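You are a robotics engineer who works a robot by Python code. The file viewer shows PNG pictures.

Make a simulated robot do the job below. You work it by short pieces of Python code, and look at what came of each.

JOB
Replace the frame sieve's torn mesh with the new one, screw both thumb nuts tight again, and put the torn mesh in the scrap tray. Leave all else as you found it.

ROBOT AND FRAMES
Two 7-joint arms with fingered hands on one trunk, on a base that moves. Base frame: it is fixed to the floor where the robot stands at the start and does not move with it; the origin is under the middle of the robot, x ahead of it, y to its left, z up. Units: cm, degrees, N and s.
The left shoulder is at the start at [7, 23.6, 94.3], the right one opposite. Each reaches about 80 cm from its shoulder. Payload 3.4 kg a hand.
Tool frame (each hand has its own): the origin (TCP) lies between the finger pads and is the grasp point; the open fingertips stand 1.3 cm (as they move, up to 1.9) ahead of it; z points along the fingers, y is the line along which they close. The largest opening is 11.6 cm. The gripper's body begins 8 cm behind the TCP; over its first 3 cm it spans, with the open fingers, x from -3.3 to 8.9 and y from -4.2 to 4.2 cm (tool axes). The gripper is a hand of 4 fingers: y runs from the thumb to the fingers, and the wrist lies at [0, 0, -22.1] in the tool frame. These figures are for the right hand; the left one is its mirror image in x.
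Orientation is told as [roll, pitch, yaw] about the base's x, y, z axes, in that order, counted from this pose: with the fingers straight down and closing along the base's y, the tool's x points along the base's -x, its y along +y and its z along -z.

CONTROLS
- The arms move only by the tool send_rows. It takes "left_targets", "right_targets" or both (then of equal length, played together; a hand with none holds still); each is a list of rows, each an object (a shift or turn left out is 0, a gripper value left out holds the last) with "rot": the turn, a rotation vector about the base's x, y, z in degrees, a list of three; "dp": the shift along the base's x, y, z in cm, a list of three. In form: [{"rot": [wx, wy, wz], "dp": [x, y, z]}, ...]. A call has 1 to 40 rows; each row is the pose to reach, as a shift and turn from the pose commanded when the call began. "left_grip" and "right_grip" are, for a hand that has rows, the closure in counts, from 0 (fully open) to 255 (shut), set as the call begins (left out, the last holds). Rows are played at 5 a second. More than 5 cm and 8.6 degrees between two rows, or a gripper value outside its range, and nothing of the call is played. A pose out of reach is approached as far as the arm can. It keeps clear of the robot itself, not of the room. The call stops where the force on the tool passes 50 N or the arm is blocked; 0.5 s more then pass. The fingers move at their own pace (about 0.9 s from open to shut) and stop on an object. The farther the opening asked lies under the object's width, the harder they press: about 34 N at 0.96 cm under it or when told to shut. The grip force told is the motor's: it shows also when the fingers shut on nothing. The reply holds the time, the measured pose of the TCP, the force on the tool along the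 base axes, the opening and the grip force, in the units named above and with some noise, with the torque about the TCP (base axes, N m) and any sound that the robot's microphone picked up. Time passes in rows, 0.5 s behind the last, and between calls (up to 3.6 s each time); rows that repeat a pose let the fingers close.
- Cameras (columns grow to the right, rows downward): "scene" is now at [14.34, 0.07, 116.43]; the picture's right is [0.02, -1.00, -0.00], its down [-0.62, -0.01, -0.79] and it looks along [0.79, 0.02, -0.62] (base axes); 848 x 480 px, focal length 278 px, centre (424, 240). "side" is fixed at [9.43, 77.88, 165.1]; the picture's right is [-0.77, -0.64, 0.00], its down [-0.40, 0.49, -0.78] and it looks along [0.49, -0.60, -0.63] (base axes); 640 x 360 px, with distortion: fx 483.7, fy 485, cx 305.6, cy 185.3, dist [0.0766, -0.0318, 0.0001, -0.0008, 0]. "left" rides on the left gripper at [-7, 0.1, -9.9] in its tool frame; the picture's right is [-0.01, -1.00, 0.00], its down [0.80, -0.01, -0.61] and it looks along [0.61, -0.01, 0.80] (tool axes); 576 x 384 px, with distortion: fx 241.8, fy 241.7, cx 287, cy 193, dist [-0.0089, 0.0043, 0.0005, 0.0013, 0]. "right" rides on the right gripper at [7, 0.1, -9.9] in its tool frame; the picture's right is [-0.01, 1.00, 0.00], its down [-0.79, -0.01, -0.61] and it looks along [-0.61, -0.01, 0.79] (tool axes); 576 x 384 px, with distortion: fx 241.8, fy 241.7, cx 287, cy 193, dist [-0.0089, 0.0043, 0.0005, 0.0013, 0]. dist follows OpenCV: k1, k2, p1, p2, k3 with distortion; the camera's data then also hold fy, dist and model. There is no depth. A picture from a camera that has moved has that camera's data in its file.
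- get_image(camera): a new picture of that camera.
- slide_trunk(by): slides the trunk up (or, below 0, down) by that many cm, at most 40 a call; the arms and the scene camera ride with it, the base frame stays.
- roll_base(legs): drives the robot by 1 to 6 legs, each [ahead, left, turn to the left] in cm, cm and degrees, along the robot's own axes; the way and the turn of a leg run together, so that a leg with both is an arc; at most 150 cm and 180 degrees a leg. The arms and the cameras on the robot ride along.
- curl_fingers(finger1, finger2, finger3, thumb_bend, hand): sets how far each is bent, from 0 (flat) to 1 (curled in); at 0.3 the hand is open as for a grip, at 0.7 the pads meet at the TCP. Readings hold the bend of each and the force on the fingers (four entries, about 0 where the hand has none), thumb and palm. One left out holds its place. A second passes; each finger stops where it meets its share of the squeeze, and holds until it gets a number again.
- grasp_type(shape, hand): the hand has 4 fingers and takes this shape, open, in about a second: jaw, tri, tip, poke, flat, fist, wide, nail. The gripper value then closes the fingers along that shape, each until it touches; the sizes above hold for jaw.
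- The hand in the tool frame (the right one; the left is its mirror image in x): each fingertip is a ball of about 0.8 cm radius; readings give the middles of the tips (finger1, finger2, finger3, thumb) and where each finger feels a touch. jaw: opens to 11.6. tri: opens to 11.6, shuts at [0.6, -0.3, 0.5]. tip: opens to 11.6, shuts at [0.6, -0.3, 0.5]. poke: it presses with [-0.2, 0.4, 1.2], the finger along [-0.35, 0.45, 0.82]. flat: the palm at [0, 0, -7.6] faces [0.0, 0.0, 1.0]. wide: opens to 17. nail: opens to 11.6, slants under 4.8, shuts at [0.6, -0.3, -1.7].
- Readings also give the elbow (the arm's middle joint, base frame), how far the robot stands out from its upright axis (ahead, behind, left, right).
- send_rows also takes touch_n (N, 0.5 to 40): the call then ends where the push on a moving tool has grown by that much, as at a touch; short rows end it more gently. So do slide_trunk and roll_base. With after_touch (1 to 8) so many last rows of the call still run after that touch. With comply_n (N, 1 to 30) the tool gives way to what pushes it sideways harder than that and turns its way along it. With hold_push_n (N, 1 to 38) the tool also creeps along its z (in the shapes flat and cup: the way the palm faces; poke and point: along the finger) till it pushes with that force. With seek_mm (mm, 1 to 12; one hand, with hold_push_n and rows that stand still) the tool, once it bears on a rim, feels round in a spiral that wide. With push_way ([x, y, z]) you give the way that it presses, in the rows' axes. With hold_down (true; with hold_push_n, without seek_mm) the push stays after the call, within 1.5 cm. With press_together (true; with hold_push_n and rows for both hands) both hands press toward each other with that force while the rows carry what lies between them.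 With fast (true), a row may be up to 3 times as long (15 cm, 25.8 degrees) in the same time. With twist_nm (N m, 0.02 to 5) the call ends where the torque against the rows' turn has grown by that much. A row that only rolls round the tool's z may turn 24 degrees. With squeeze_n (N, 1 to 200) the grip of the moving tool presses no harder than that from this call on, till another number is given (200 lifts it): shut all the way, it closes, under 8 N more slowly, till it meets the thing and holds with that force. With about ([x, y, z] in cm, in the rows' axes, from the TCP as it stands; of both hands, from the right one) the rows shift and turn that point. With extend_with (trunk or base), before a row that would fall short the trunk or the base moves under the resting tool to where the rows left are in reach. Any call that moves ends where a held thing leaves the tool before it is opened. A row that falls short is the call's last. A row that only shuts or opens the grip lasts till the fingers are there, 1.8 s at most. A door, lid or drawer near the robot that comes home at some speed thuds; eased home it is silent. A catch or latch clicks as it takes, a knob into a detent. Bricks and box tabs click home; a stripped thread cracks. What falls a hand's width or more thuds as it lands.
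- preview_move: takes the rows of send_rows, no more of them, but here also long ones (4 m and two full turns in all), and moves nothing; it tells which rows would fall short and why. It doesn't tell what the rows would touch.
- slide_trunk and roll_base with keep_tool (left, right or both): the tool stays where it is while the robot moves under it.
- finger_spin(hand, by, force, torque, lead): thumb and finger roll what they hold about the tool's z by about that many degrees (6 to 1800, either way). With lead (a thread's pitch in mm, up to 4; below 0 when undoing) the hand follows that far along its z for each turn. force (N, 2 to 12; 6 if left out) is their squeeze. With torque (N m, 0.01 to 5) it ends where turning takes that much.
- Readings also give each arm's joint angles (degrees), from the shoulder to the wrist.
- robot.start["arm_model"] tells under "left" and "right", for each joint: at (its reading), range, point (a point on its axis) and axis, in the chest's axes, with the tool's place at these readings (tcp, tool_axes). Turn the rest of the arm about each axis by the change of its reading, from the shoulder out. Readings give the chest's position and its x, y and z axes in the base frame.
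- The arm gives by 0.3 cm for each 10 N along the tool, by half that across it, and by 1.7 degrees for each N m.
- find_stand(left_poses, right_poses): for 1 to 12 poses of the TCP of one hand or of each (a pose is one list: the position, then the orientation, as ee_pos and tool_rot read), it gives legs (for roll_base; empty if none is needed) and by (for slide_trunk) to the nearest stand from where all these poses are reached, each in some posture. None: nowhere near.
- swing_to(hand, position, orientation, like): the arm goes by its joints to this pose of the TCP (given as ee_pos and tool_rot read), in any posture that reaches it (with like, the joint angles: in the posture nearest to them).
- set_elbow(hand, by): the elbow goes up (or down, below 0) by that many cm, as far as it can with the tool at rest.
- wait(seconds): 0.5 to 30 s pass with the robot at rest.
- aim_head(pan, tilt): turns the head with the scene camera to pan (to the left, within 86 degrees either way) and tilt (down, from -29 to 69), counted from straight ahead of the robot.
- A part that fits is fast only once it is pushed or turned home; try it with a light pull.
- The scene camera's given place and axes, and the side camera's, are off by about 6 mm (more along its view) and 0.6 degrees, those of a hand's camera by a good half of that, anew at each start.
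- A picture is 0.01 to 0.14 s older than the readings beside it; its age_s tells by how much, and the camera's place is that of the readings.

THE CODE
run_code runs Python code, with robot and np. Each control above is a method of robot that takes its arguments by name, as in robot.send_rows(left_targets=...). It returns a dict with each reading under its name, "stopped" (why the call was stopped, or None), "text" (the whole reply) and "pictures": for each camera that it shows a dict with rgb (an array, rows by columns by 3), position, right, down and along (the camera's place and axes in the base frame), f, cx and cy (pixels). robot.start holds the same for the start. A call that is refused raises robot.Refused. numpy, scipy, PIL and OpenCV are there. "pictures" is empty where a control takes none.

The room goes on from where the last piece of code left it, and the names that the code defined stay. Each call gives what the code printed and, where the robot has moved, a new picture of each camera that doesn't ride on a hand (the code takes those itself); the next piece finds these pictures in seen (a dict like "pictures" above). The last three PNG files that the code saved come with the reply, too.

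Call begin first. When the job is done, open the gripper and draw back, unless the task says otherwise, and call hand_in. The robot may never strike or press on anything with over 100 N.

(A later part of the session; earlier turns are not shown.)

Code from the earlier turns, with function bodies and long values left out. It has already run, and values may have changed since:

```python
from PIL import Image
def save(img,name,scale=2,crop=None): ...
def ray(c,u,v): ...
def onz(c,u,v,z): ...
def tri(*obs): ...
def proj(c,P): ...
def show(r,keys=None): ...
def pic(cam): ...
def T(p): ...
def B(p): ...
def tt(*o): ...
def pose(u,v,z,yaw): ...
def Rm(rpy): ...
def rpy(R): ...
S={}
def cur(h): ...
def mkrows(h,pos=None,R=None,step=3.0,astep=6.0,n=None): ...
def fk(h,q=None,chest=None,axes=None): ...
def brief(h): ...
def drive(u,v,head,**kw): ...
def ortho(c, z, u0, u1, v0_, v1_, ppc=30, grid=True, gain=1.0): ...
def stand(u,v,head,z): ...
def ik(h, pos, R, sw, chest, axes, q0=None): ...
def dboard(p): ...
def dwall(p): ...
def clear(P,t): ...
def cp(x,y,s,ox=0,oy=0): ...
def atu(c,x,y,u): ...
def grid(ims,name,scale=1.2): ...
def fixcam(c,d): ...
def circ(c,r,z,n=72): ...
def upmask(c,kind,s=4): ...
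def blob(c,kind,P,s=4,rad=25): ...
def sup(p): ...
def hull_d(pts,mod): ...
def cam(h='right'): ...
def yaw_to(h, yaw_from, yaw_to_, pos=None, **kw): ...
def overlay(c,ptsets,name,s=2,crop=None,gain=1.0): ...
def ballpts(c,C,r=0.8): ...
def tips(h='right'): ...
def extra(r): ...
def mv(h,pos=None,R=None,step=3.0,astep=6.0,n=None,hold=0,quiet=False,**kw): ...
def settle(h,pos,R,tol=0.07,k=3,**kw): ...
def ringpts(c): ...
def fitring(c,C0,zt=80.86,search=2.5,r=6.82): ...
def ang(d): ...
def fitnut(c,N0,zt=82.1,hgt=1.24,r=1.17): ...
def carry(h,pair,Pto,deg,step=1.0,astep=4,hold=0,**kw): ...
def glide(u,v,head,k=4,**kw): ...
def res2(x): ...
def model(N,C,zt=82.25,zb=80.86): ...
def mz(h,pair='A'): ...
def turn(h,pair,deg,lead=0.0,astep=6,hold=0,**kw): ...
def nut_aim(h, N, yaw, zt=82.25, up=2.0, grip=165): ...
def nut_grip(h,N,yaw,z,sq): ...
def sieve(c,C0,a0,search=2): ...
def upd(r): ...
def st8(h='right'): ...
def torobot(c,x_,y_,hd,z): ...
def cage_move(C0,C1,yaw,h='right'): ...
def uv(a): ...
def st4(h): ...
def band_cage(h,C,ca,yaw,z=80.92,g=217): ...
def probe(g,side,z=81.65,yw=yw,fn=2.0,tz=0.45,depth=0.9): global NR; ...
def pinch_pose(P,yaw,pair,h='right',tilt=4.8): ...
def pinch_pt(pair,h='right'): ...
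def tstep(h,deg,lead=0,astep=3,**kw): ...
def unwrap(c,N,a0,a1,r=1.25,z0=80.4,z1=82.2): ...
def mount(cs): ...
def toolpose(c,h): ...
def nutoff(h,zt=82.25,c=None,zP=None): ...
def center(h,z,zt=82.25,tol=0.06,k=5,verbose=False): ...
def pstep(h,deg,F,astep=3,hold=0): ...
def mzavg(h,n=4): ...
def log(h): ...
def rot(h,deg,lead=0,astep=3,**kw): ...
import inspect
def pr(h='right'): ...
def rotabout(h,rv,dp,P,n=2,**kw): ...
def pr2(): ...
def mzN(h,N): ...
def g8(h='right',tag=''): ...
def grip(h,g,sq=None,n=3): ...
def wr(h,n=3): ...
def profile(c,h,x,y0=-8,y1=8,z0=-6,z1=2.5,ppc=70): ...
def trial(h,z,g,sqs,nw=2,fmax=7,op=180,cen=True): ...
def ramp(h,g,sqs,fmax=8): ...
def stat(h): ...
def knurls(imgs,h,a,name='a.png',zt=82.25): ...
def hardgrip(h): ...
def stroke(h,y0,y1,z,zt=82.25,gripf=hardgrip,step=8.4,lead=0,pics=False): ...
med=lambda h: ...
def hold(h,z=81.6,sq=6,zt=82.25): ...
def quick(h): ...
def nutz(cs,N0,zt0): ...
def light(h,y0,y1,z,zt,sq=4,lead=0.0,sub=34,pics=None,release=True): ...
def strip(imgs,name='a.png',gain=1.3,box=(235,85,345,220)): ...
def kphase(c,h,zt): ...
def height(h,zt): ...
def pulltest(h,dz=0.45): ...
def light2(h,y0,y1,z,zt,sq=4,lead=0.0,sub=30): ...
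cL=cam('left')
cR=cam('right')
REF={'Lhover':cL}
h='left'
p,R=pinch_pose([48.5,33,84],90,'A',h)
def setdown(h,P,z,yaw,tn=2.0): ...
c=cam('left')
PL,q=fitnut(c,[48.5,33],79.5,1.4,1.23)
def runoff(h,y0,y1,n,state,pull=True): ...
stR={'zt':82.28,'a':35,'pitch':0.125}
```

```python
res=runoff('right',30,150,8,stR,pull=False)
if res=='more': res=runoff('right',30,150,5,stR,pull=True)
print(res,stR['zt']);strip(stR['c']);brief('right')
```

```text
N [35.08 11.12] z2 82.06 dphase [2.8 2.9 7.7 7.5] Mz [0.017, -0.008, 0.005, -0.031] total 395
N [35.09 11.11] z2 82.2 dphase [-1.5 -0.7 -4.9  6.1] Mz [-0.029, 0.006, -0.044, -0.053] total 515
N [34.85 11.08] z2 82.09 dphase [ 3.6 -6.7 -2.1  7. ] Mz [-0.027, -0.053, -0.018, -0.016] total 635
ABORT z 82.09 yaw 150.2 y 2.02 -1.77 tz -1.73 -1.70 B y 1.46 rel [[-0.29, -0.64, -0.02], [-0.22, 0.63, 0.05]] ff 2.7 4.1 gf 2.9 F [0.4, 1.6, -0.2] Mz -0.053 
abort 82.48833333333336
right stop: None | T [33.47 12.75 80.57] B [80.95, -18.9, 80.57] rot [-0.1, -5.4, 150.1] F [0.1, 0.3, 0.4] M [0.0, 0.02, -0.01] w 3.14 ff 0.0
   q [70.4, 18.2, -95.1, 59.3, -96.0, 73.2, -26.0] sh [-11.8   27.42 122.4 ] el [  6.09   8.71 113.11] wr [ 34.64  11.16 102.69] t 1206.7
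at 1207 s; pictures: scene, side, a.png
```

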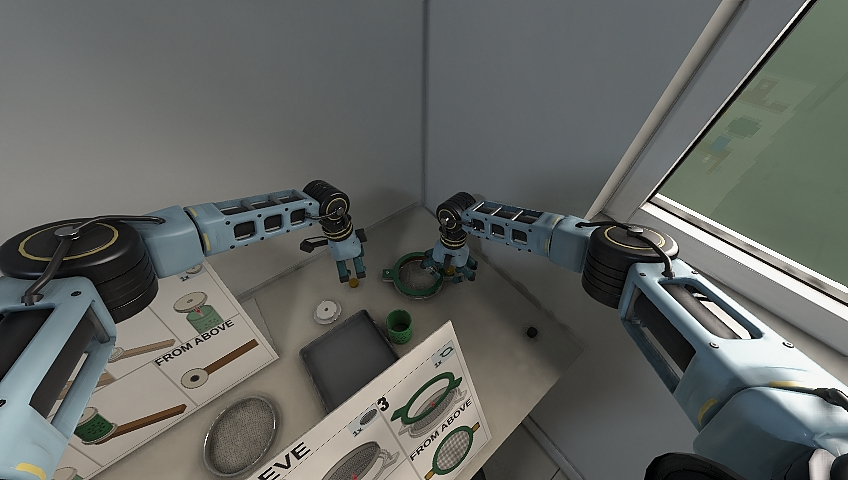

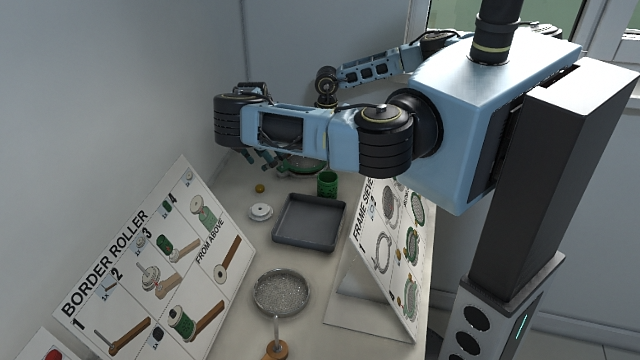

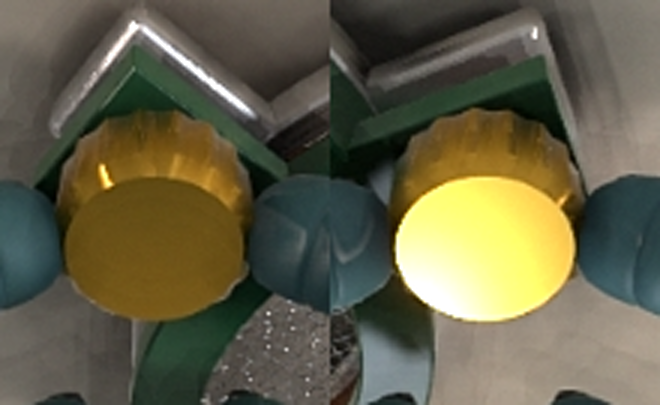

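```python
stR['a']+=120;stR['zt']+=0.04-0.1
res=runoff('right',35,135,5,stR,pull=False)
if res=='more': res=runoff('right',35,135,6,stR,pull=True)
print(res,stR['zt']);strip(stR['c']);brief('right')
```

```text
N [34.41 11.22] z2 82.21 dphase [-3.2 -5.3  0.4  0. ] Mz [-0.012, -0.014, -0.052, -0.024] total 855
N [34.41 11.16] z2 82.19 dphase [-7.8  2.9 -3.3 -0.4] Mz [-0.006, -0.046, -0.003, -0.009] total 955
N [34.41 11.15] z2 82.05 dphase [-6.9 -3.7 -4.8  0.5] Mz [-0.016, -0.034, -0.014, -0.029] total 1055
N [34.45 11.21] z2 82.18 dphase [-2.1 -5.6 -3.3  4.3] Mz [-0.016, -0.031, -0.01, -0.032] total 1155
N [34.54 11.37] z2 82.47 dphase [-1.2 -6.5 -3.9 -1.2] Mz [-0.035, -0.061, -0.012, -0.076] total 1255
N [34.29 11.15] z2 82.37 dphase [-9.1  1.9 -1.5 -0.5] Mz [-0.029, -0.061, -0.054, -0.02] total 1355 pull -2.0
N [34.36 11.15] z2 82.51 dphase [-5.1 -5.4 -4.1 -1.3] Mz [-0.034, 0.002, -0.002, -0.035] total 1455 pull -2.1
N [34.3  11.12] z2 82.29 dphase [-4.9 -5.5 -1.3  3.8] Mz [-0.017, -0.044, -0.014, -0.0] total 1555 pull -0.49
free? 82.67138888888896
right stop: None | T [33.31 13.06 81.1 ] B [80.67, -18.69, 81.1] rot [-0.1, -5.0, 135.3] F [0.4, 0.3, -0.7] M [0.04, -0.01, 0.02] w 1.97 ff 4.0
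   q [71.4, 20.3, -96.2, 63.5, -95.4, 71.6, -9.3] sh [-11.73  27.35 122.56] el [  5.56   7.86 113.74] wr [ 34.01  11.39 103.36] t 1295.3
at 1295 s; pictures: scene, side, a.png
```

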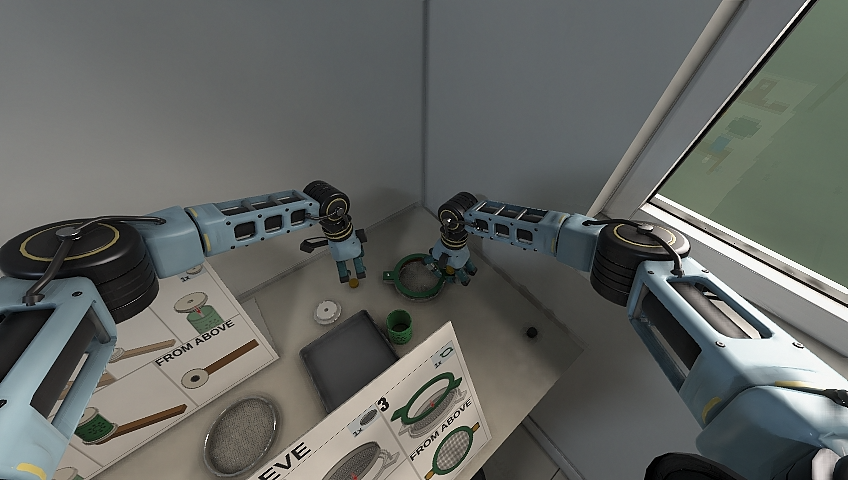

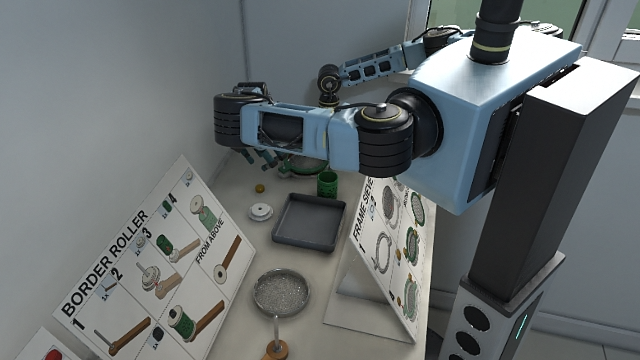

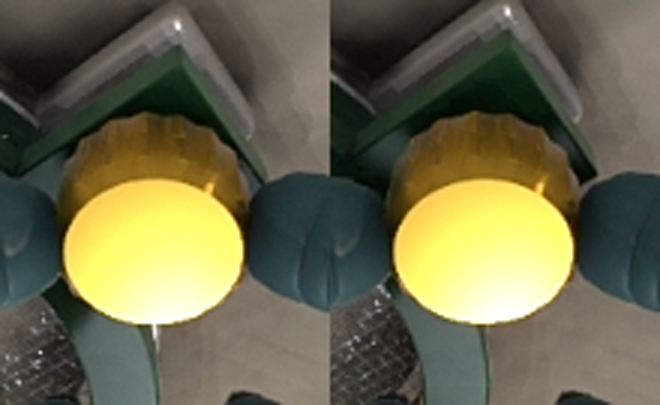

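```python
h='right'
for i in range(3):
    upd(robot.send_rows(right_targets=[{'dp':[0,0,0.3]},{'dp':[0,0,0.6]}]+[{'dp':[0,0,0.6]}]*2));g8(h,'lift')
    assert S['right_mean force'][2]>-1.3
mv(h,cur(h)[0]+[0,0,2],step=0.7,quiet=True);cR=cam(h);REF['Rhover']=cR
r=upd(robot.slide_trunk(by=6,keep_tool='right'));brief(h);g8(h)
r=upd(robot.set_elbow(hand=h,by=8));extra(r);brief(h);g8(h)
save(np.clip(cR['rgb']*1.4,0,255).astype(np.uint8),'r.png',2)
print({k:(v['range'] if 'range' in v else v) for k,v in enumerate(robot.start['arm_model']['right']['joints'])} if 'joints' in robot.start['arm_model']['right'] else robot.start['arm_model']['right'])
```

```text
lift z 83.26 yaw 135.3 y 1.76 -1.91 tz -1.80 -1.74 B y 1.44 rel [[-0.11, -0.52, 0.02], [0.1, 0.66, 0.06]] ff 4.8 4.7 gf 4.2 F [-0.11, 0.17, -0.21] Mz -0.003 
lift z 83.94 yaw 135.3 y 1.76 -1.91 tz -1.80 -1.74 B y 1.44 rel [[-0.05, -0.51, 0.01], [0.07, 0.58, 0.11]] ff 4.5 4.6 gf 4.1 F [-0.04, 0.12, -0.48] Mz 0.042 
lift z 84.52 yaw 135.3 y 1.91 -1.91 tz -1.73 -1.74 B y 1.44 rel [[-0.17, -0.6, 0.07], [0.01, 0.56, 0.05]] ff 3.9 4.1 gf 4.0 F [0.09, 0.31, -0.81] Mz -0.01 
right stop: None | T [33.53 13.12 84.93] B [80.84, -18.54, 84.93] rot [-0.1, -5.1, 135.3] F [-0.4, -0.4, -1.2] M [0.01, -0.02, 0.02] w 1.94 ff 3.4
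   q [69.4, 18.2, -97.0, 59.3, -95.5, 69.4, -11.1] sh [-11.66  27.39 128.43] el [  6.07   8.79 118.62] wr [ 34.15  11.44 107.06] t 1300.8
 z 86.50 yaw 135.3 y 1.91 -1.91 tz -1.73 -1.74 B y 1.44 rel [[-0.23, -0.63, 0.01], [0.12, 0.58, 0.09]] ff 4.0 4.0 gf 3.4 F [-0.4, -0.4, -1.2] Mz 0.032 
right stop: None | T [33.47 13.12 85.03] B [80.79, -18.56, 85.03] rot [-0.2, -5.0, 135.3] F [0.0, -0.5, -0.6] M [-0.02, -0.02, -0.01] w 1.93 ff 3.9
   q [91.1, 6.6, -142.2, 60.1, -49.9, 48.7, -18.2] sh [-11.8   27.33 128.32] el [ 10.36  11.14 126.54] wr [ 33.92  11.37 107.19] t 1302.3
 z 86.61 yaw 135.3 y 1.91 -1.91 tz -1.73 -1.74 B y 1.44 rel [[-0.14, -0.64, -0.03], [0.0, 0.64, 0.05]] ff 3.8 3.9 gf 3.9 F [0.0, -0.5, -0.6] Mz -0.003 
{'at': [151.42, 72.05, -114.8, 110.49, -60.28, 115.27, 131.15], 'range': [[-66.0, 170.0], [-23.0, 147.0], [-147.0, 147.0], [2.0, 144.0], [-164.0, 164.0], [-115.0, 115.0], [-172.0, 172.0]], 'point': [[6.8, -16.82, 0.04], [6.8, -23.51, 0.05], [8.01, -31.32, 2.28], [13.05, -48.72, 9.09], [20.83, -45.21, 14.54], [34.86, -32.92, 23.38], [34.87, -32.93, 17.88]], 'axis': [[0.0, -1.0, 0.001], [0.8791, -0.0005, -0.4766], [0.1468, -0.9511, 0.2719], [-0.6079, 0.13, 0.7833], [0.6795, 0.5955, 0.4285], [-0.6581, 0.753, -0.0028], [0.0032, -0.0009, -1.0]], 'slides': [False, False, False, False, False, False, False], 'tcp': [34.93, -32.94, 1.24], 'tool_axes': [[-1.0, 0.0, -0.0032], [0.0, 1.0, -0.0009], [0.0032, -0.0009, -1.0]]}
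at 1302 s; pictures: scene, side, r.png
```

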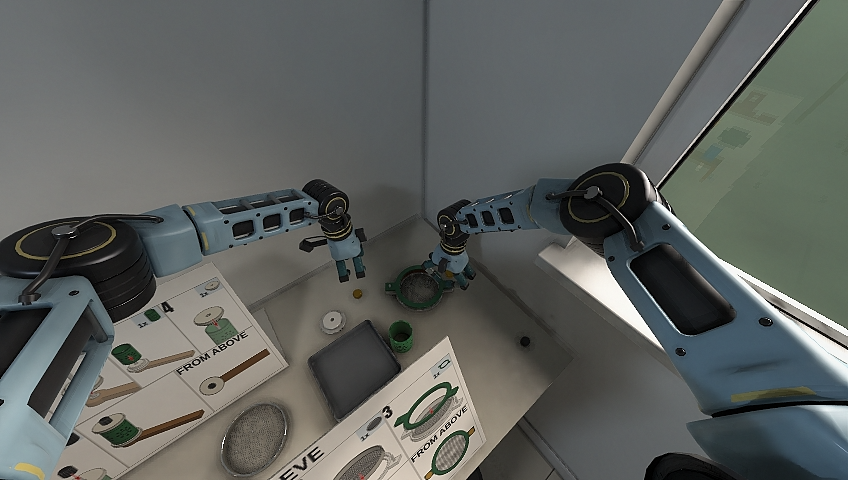

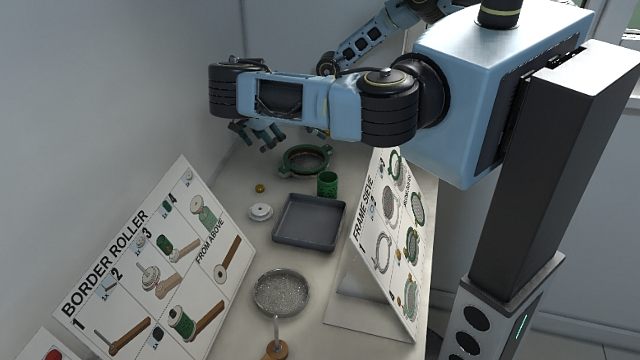

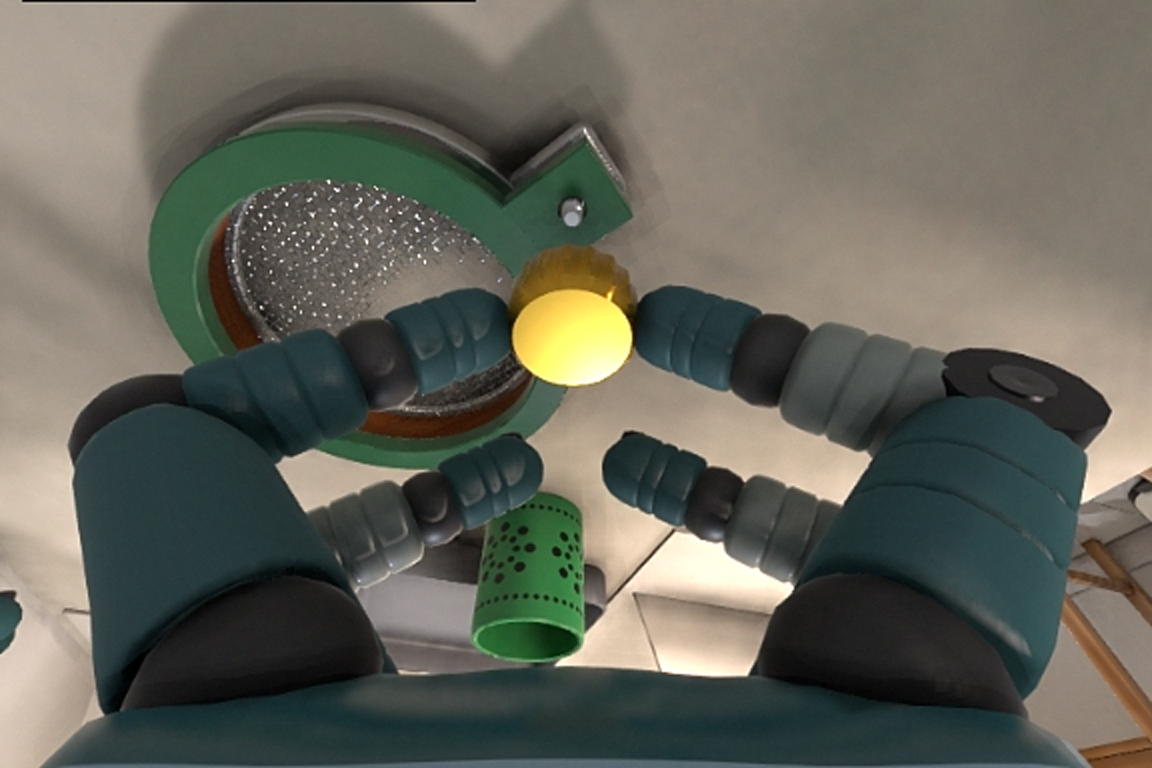

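```python
print('stud',T(onz(cR,571/2,214/2,81.4)),'pinch',T(pinch_pt('A','right')))
```

```text
stud [34.24 11.15 81.4 ] pinch [34.18 11.2  86.61]
at 1302 s; pictures: none, as the robot has not moved
```

```python
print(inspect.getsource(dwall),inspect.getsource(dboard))
def table(h,name,pos,R,st,sws=(30,50,70,90,110,130,150)):
    ch,ax=stand(*st);out=[]
    for sw in sws:
        q,e,es=ik(h,pos,R,sw,ch,ax);P,A,t,_=fk(h,q,ch,ax)
        if e<0.2 and es<0.4: out.append((sw,clear(P,t),T(P[3]).round(0).tolist()))
    print(name,st,'d %.1f'%np.linalg.norm(P[5]-P[1]),'err %.1f'%e);[print('    ',o) for o in out]
P_,A_,t_,_=fk('right');print('now',clear(P_,t_))
p,R=pinch_pose([25,12.5,79.1],75,'A');table('right','nutpark',p,R,(-5.2,50.8,-8.1,134))
table('right','ringhold',B([23,16,84]),Rm([0,0,81]),(-5.2,49,-13,122.6))
table('right','ringhold',B([28,12,95]),Rm([0,0,81]),(-5.2,49,-13,122.6))
table('left','centre',B([39.3,17.8,78.5]),Rm([0,0,30]),(-5.2,49,-13,122.6))
table('left','tray',B([31.5,43.3,82]),Rm([0,0,30]),(-5.2,49,-13,136))
table('left','new',B([32,66.5,78]),Rm([0,0,30]),(-5.2,49,-13,141))
st2=(-11,59.5,24,131)
for nm,pp in [('centre',[39.3,17.8,78.5]),('park',[20,17,77.5]),('tray',[31.5,43.3,80]),('new',[32,66.5,78])]: table('right',nm,B(pp),Rm([0,0,81]),st2,sws=(50,70,90,110))
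```

```text
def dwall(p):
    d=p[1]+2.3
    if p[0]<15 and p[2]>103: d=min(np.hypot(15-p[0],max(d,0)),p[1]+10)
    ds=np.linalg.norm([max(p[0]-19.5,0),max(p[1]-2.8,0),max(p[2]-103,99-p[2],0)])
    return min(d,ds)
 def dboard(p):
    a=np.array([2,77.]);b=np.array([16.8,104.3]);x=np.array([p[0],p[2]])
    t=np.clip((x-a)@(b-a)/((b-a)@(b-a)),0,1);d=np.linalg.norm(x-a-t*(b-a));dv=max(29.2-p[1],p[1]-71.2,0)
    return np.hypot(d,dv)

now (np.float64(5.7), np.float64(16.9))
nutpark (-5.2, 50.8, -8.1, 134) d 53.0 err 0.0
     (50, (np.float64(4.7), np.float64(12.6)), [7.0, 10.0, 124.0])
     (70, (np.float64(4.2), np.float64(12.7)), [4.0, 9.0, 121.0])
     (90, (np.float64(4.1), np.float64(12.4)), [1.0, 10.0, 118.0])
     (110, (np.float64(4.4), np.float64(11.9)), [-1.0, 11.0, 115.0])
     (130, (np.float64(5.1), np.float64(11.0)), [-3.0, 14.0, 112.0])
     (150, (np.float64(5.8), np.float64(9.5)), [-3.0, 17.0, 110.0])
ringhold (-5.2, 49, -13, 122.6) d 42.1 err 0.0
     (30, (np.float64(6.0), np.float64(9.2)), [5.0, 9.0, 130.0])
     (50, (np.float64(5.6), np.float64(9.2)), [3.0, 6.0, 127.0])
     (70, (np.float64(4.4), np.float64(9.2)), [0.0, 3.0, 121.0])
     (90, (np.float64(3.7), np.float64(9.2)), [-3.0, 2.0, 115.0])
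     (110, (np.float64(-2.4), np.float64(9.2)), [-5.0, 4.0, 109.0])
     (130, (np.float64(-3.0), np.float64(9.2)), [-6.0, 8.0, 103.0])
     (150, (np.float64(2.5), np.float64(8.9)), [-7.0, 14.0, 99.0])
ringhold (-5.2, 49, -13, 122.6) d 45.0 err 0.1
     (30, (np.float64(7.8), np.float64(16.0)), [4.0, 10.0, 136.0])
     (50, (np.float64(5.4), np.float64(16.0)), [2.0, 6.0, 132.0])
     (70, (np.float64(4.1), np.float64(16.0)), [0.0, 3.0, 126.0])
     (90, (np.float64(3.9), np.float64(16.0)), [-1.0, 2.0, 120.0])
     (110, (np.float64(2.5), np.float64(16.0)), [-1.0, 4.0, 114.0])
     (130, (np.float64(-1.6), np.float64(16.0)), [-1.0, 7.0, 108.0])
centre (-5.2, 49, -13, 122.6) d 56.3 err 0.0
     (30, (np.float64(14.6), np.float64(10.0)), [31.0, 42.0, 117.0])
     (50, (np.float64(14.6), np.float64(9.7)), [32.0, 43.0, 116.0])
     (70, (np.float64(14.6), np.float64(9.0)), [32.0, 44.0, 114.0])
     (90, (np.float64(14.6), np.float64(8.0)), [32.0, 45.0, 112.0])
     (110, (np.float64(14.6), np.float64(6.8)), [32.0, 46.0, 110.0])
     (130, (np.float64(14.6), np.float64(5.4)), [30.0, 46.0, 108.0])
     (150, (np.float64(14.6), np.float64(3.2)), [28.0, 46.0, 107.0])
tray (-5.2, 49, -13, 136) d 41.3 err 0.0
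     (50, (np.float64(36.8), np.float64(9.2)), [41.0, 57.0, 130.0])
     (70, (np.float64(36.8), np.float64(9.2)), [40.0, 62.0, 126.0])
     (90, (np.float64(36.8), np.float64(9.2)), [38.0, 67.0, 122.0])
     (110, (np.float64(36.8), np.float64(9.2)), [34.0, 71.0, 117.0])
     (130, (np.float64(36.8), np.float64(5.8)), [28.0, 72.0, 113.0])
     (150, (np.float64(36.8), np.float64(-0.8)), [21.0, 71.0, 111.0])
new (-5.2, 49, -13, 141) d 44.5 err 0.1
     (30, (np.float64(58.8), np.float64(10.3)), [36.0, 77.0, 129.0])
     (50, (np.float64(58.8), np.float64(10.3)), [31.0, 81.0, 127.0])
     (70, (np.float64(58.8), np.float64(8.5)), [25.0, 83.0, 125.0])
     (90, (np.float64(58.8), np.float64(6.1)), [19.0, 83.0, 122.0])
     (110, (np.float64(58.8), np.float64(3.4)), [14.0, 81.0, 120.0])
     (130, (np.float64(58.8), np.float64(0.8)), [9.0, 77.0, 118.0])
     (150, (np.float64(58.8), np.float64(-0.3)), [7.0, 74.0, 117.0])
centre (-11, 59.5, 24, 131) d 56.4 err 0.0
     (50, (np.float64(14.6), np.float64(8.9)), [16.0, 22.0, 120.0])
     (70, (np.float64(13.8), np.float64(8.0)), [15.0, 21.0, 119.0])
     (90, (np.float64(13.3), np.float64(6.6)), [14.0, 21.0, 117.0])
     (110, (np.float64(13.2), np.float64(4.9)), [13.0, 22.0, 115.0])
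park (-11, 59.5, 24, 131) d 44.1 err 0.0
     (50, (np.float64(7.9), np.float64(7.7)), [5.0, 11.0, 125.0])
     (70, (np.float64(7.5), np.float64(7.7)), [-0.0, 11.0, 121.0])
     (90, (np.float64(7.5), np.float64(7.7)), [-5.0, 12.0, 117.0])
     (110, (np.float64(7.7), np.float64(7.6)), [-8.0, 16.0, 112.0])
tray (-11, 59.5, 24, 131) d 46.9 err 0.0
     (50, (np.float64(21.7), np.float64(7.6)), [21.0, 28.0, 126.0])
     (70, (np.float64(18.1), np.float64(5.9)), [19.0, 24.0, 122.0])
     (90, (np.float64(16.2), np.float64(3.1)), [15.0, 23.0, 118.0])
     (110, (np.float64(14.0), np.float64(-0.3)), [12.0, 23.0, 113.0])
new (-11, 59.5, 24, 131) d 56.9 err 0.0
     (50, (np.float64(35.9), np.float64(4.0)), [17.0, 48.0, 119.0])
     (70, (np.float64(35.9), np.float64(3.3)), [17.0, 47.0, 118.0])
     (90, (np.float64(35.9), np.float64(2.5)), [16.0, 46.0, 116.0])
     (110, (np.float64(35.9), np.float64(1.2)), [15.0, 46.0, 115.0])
at 1302 s; pictures: none, as the robot has not moved
```

```python
def clr(h): 
    P,A,t,_=fk(h);print('  ',h,'clear',[float(x) for x in clear(P,t)],'el',T(P[3]).round(1),'tcp',T(S[h+'_ee_pos']),'chest',S['chest position'][2])
r=upd(robot.slide_trunk(by=5,keep_tool='right'));clr(h)
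p,R=pinch_pose([29.5,12,86],105,'A');mv(h,p,R,step=1.5,astep=5,quiet=True);clr(h)
p,R=pinch_pose([25,12.5,83],75,'A');mv(h,p,R,step=1.5,astep=5,quiet=True);clr(h);g8(h)
setdown(h,[25,12.5],79.05,75);clr(h)
c=cam(h);save(np.clip(c['rgb']*1.4,0,255).astype(np.uint8),'r.png',2)
```

```text
right clear [7.3, 16.4] el [ 10.8  12.9 126.7] tcp [33.49 13.09 84.98] chest 133.29
   right clear [5.0, 15.6] el [  6.4   8.2 126.4] tcp [29.69 14.04 84.42] chest 133.68
   right clear [5.4, 12.9] el [  3.8   6.6 124.7] tcp [26.49 13.98 81.54] chest 133.63
 z 83.13 yaw 75.2 y 1.91 -1.75 tz -1.73 -1.68 B y 1.44 rel [[-0.19, -0.61, 0.04], [0.07, 0.54, 0.06]] ff 4.2 4.2 gf 4.4 F [-0.2, 1.9, -0.6] Mz 0.024 
right stop: stopped in row 10 (right hand): the force on the tool changed by as much as was asked; the commanded pose now lies on the row's line, as far along as the tool got | T [26.31 14.08 77.41] B [73.89, -20.72, 77.41] rot [0.1, -4.7, 74.8] F [-1.5, -0.2, 0.7] M [-0.02, -0.04, 0.0] w 1.98 ff 4.1
   q [66.8, 19.4, -123.5, 63.2, -91.0, 40.1, 56.9] sh [-11.89  27.38 133.65] el [  4.28   8.61 121.7 ] wr [24.98 12.83 99.72] t 1311.5
   >> ["stopped in row 10 (right hand): the force on the tool changed by as much as was asked; the commanded pose now lies on the row's line, as far along as the tool got"]
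down z 79.00 yaw 74.8 y 1.91 -1.73 tz -1.73 -1.80 B y 1.44 rel [[-0.16, -0.58, 0.03], [0.06, 0.61, 0.07]] ff 4.8 4.3 gf 4.1 F [-1.5, -0.2, 0.7] Mz 0.028 stopped in row 10 (right hand): the force on the tool changed by as much as was asked; the commanded pose now lies on the row's line, as far along as the tool got
down z 79.00 yaw 74.8 y 1.91 -1.73 tz -1.73 -1.80 B y 1.44 rel [[-0.16, -0.62, 0.04], [0.05, 0.53, 0.01]] ff 4.5 4.4 gf 4.2 F [-0.21, 0.09, 0.78] Mz 0.004 
   right clear [4.3, 12.7] el [  4.3   8.6 121.7] tcp [26.3  14.07 77.41] chest 133.63
at 1312 s; pictures: scene, side, r.png
```

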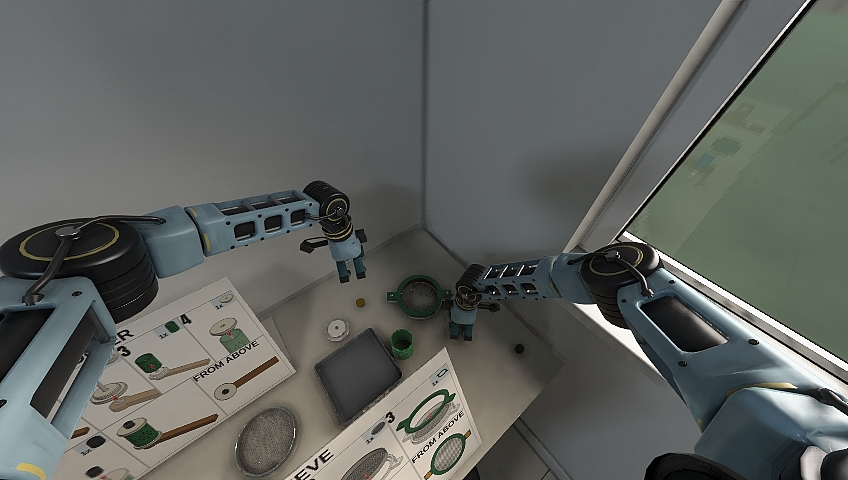

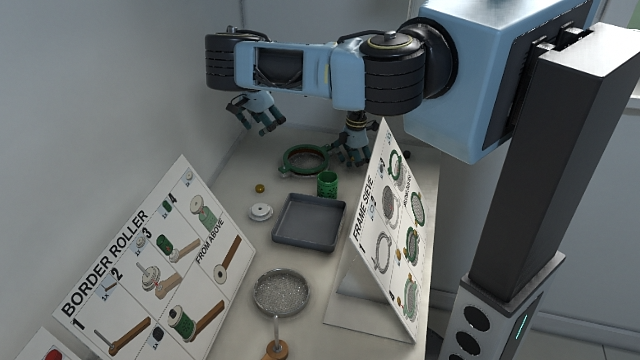

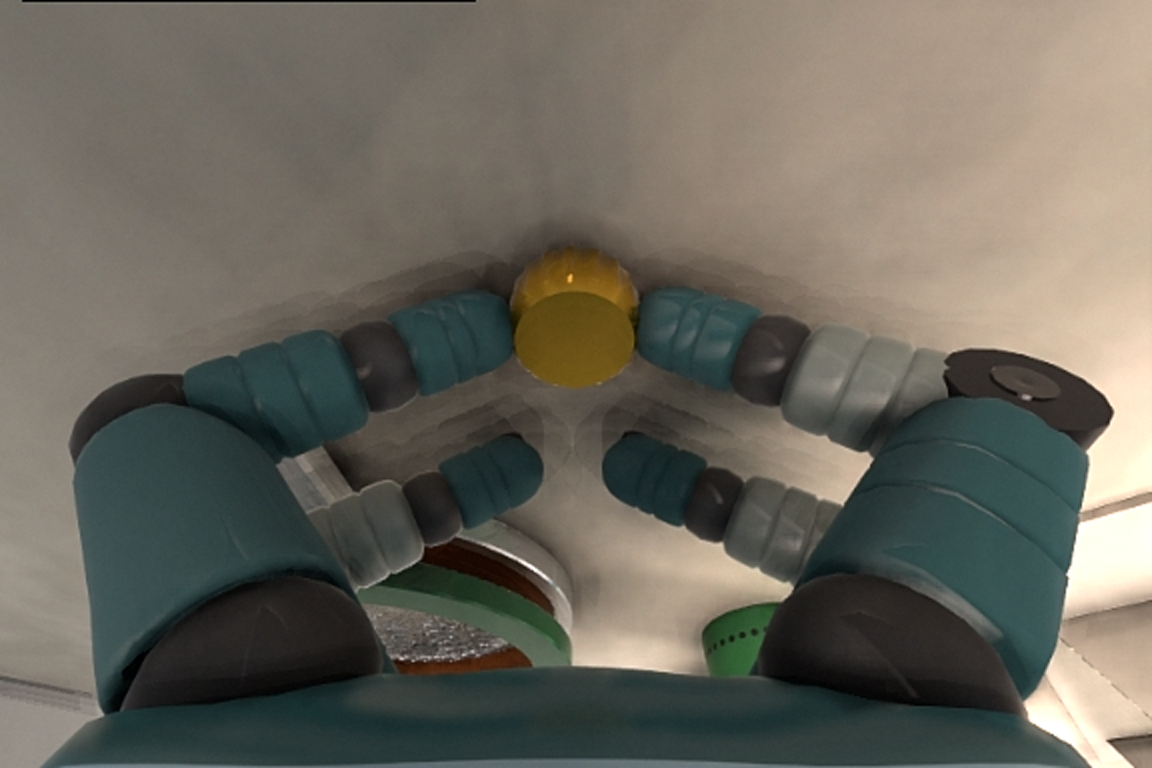

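```python
grip(h,190,n=3);mv(h,cur(h)[0]+[0,0,6],step=1.0,quiet=True);clr(h)
PR,q=fitnut(cam(h),[25,12.5],79.5,1.4,1.23);print('parked',PR,q)
mv(h,B([30,16,87]),Rm([0,0,80]),step=2,quiet=True);clr(h)
r=upd(robot.slide_trunk(by=-5,keep_tool='right'));clr(h);clr('left')
mv(h,B([36,17.5,87]),Rm([0,0,80]),step=2,quiet=True);clr(h)
r=upd(robot.slide_trunk(by=-5,keep_tool='right'));clr(h);clr('left')
mv(h,B([39,17.8,88]),Rm([0,0,80]),step=2,quiet=True);clr(h)
r=upd(robot.grasp_type(shape='wide',hand=h));st4(h)
grip(h,20,6,n=3);st4(h)
c=cam(h);C,n=fitring(c,[39,17.8],search=1.5);print(C,n)
overlay(c,[circ(C,6.82,80.86),circ(C,5.42,80.86)],'r.png',2,gain=1.4)
```

```text
right clear [5.6, 12.8] el [  3.3   5.8 126. ] tcp [26.39 14.05 83.44] chest 133.63
parked [24.95 12.68] 0.55
   right clear [4.8, 13.4] el [  6.6   8.  127.4] tcp [29.95 16.11 86.94] chest 133.63
   right clear [4.2, 13.5] el [  5.9   6.6 125.6] tcp [29.98 16.09 87.1 ] chest 128.57
   left clear [29.8, 16.8] el [ 40.6  60.5 124.5] tcp [47.71 31.04 91.59] chest 128.57
   right clear [5.9, 14.4] el [  9.8  11.2 123.4] tcp [35.95 17.58 86.86] chest 128.59
   right clear [4.8, 14.4] el [  9.1   9.6 121.7] tcp [35.93 17.54 86.91] chest 123.77
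   left clear [29.6, 12.0] el [ 40.4  60.2 119.7] tcp [47.63 30.94 86.48] chest 123.77
   right clear [6.5, 14.4] el [ 11.1  12.2 121.2] tcp [39.09 17.67 88.15] chest 123.81
   right tcp [39.07 17.65 88.14] w 16.72 gf 0.1 tips [[9.26, -1.12], [9.0, -1.0], [-9.0, -1.17], [-9.19, -1.11]] ff [0.0, 0.0, 0.1, 0.0, 0.0, 0.0] F [0.1, -0.1, 0.3] touch None
   right tcp [39.07 17.64 88.14] w 15.86 gf 0.1 tips [[8.57, -0.79], [8.68, -0.79], [-8.77, -0.78], [-8.71, -0.87]] ff [0.0, 0.0, 0.0, 0.0, 0.1, 0.0] F [1.1, -0.3, 0.9] touch None
[38.87 18.09] 188
at 1323 s; pictures: scene, side, r.png
```

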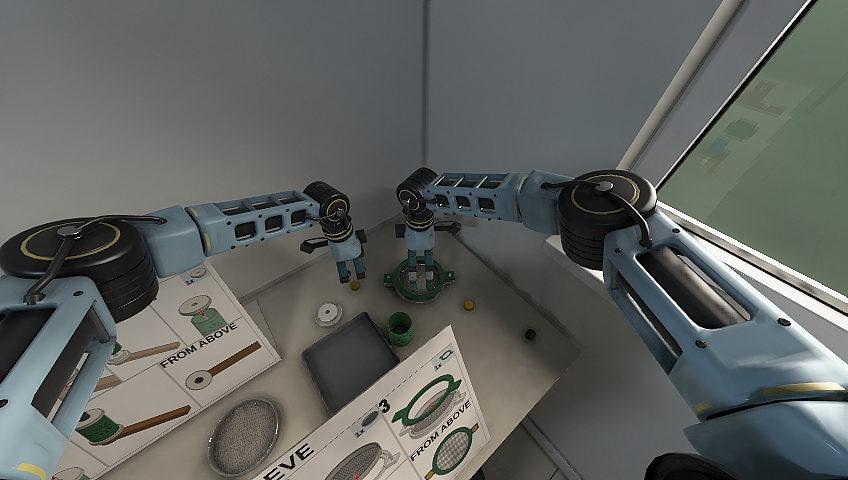

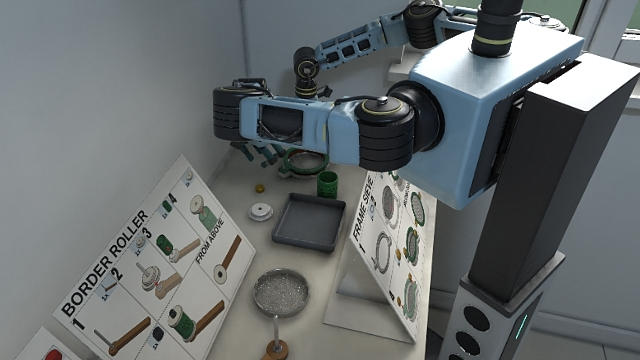

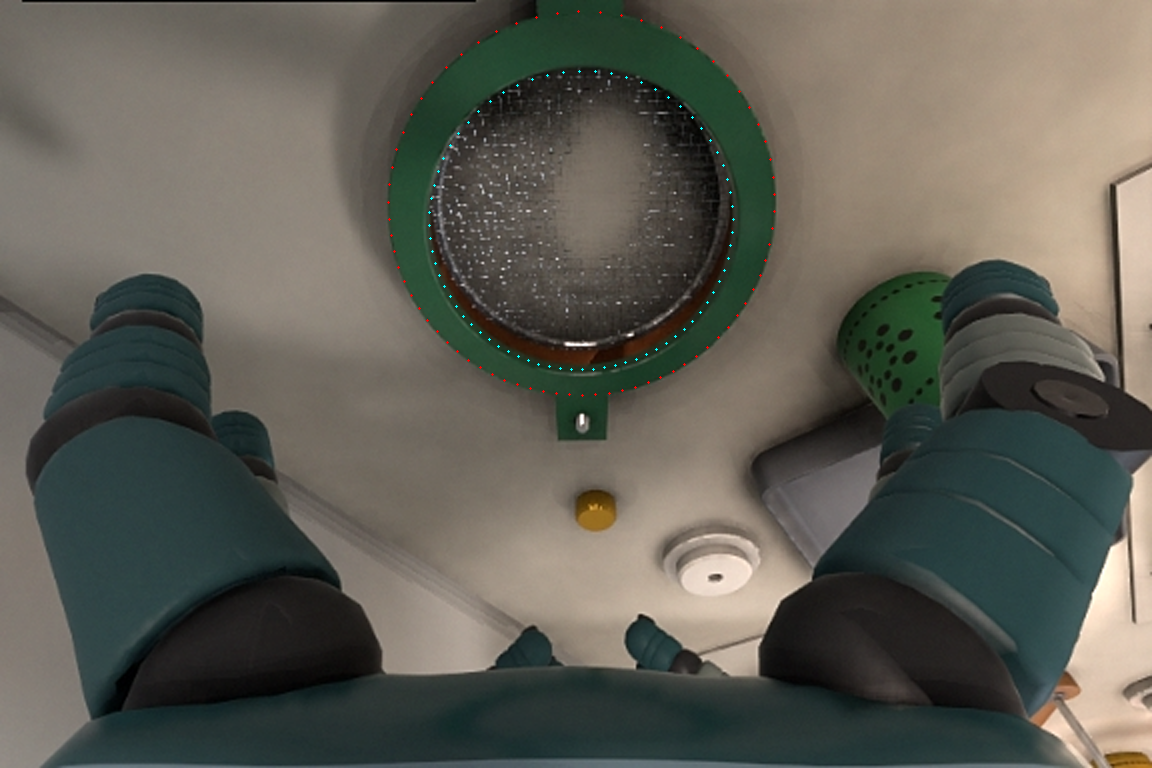

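```python
grip(h,58,6,n=4);st4(h);tzW=np.mean([t[2] for t in S['right_fingertips']]);print('tzW',tzW)
c=cam(h);Image.fromarray(profile(c,h,-1.9,-10,10,-7,2,60)).save('a.png')
grip(h,28,6,n=3);st4(h)
SL=T(onz(c,582/2,423/2,81.3))[:2];print('axis',ang(SL-C),np.linalg.norm(SL-C))
yw=ang(SL-C)+25;Rr=Rm([0,0,yw]);zg=80.5+tzW
mv(h,B([*C,zg+3]),Rr,step=1.5,quiet=True);settle(h,B([*C,zg+3]),Rr,tol=0.1);c=cam(h);C2,n=fitring(c,C,search=0.8);print(C2,n);clr(h)
overlay(c,[circ(C2,6.82,80.86)]+[ballpts(c,t,0.75) for t in tips(h)],'r.png',2,gain=1.4)
```

```text
right tcp [39.07 17.64 88.13] w 13.09 gf 0.0 tips [[7.29, 0.0], [7.42, 0.02], [-7.36, 0.01], [-7.39, 0.03]] ff [0.0, 0.1, 0.0, 0.0, 0.0, 0.0] F [0.2, 0.5, -0.6] touch None
tzW 0.015
   right tcp [39.07 17.64 88.13] w 15.0 gf 0.1 tips [[8.45, -0.62], [8.42, -0.58], [-8.27, -0.62], [-8.32, -0.6]] ff [0.1, 0.0, 0.1, 0.1, 0.1, 0.0] F [0.1, -1.0, 0.4] touch None
axis 54.99201243534466 8.143344882281458
[38.9  17.98] 234
   right clear [7.6, 11.9] el [ 11.4  13.4 118.5] tcp [38.85 17.81 83.53] chest 123.81
at 1328 s; pictures: scene, side, a.png, r.png
```

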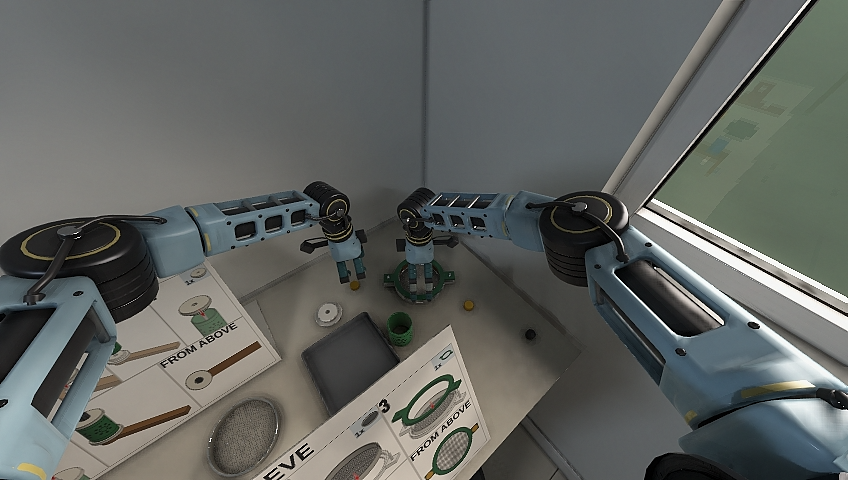

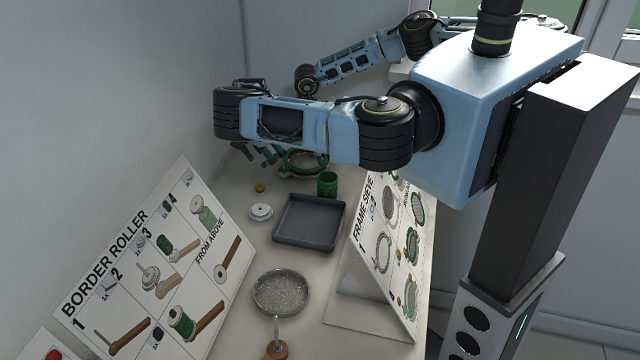

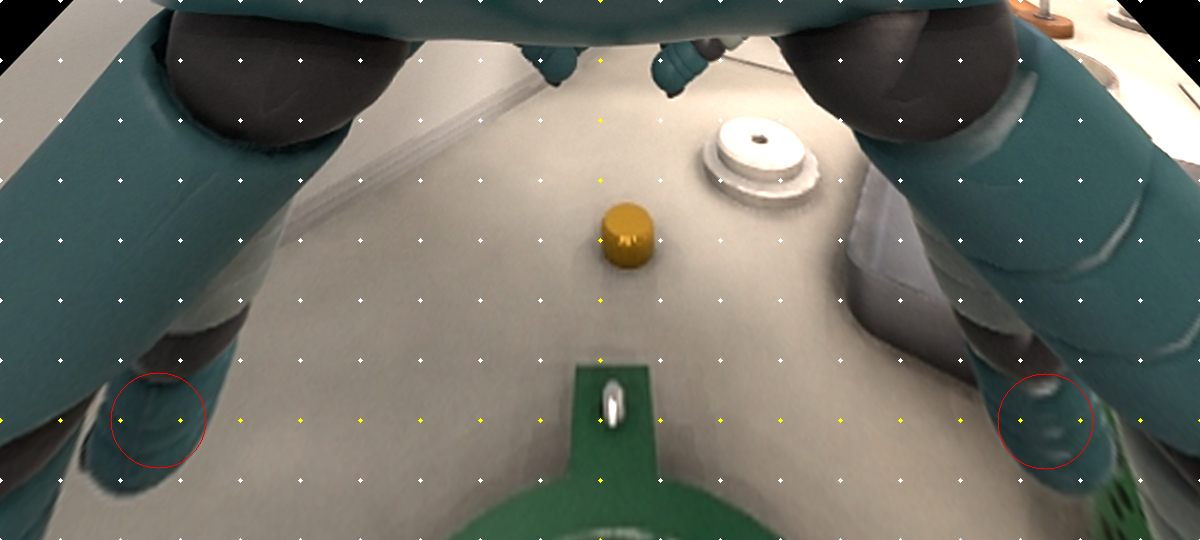

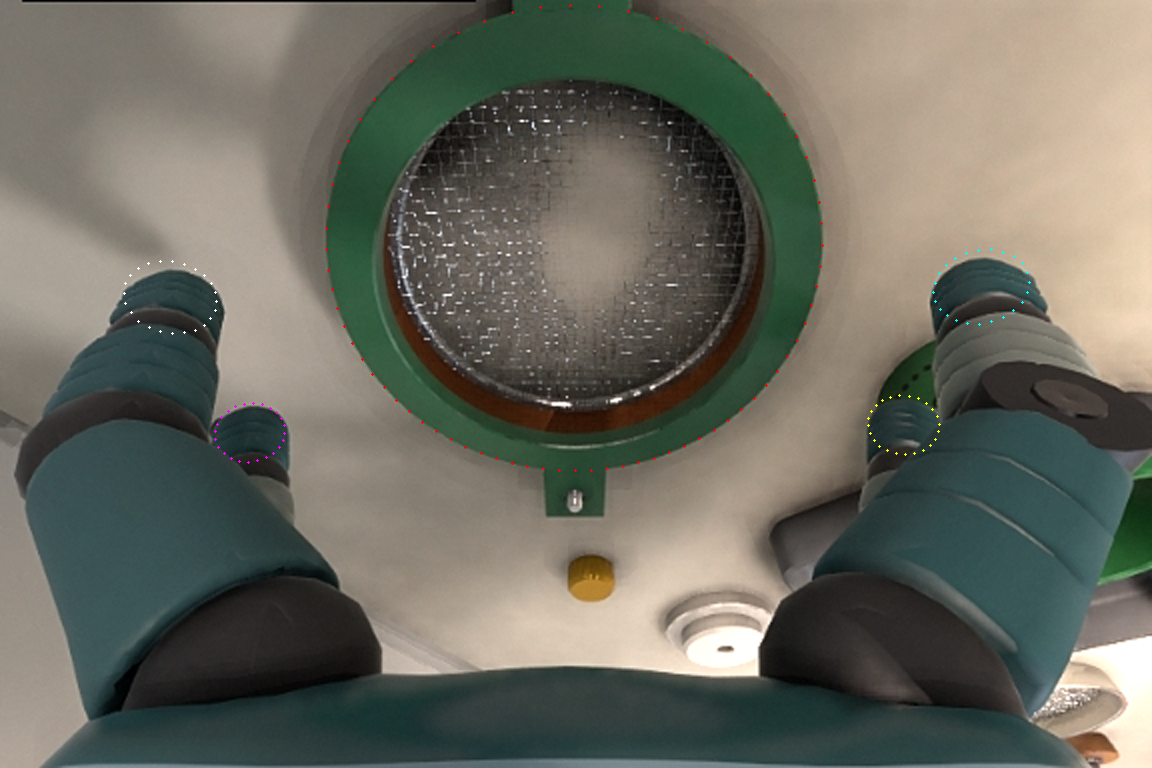

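```python
mv(h,cur(h)[0]+[0,0,3],step=1.5,quiet=True)
upd(robot.grasp_type(shape='jaw',hand=h));ims=[]
for g in [70,105,140]:
    grip(h,g,200,n=5);st4(h)
    if g==105: c=cam(h);Image.fromarray(np.vstack([profile(c,h,-1.9,-8,8,-6,3,70),profile(c,h,1.9,-8,8,-6,3,70)])).save('a.png')
c=cam(h);cL=cam('left');save(np.clip(cL['rgb']*1.4,0,255).astype(np.uint8),'l.png',2)
```

```text
right tcp [38.88 18.   86.64] w 8.28 gf 0.1 tips [[4.94, 0.53], [5.05, 0.52], [-4.96, 0.43], [-5.09, 0.37]] ff [0.0, 0.1, 0.0, 0.0, 0.0, 0.1] F [-0.1, -0.9, 0.6] touch None
   right tcp [38.88 18.   86.64] w 6.81 gf 0.1 tips [[4.16, 0.48], [4.24, 0.52], [-4.18, 0.43], [-4.15, 0.48]] ff [0.1, 0.0, 0.0, 0.0, 0.0, 0.1] F [0.3, -0.3, 0.3] touch None
   right tcp [38.88 18.   86.64] w 5.21 gf 0.0 tips [[3.4, 0.4], [3.41, 0.4], [-3.44, 0.42], [-3.46, 0.42]] ff [0.0, 0.1, 0.0, 0.0, 0.0, 0.1] F [-1.3, 0.0, 0.2] touch None
at 1335 s; pictures: scene, side, a.png, l.png
```

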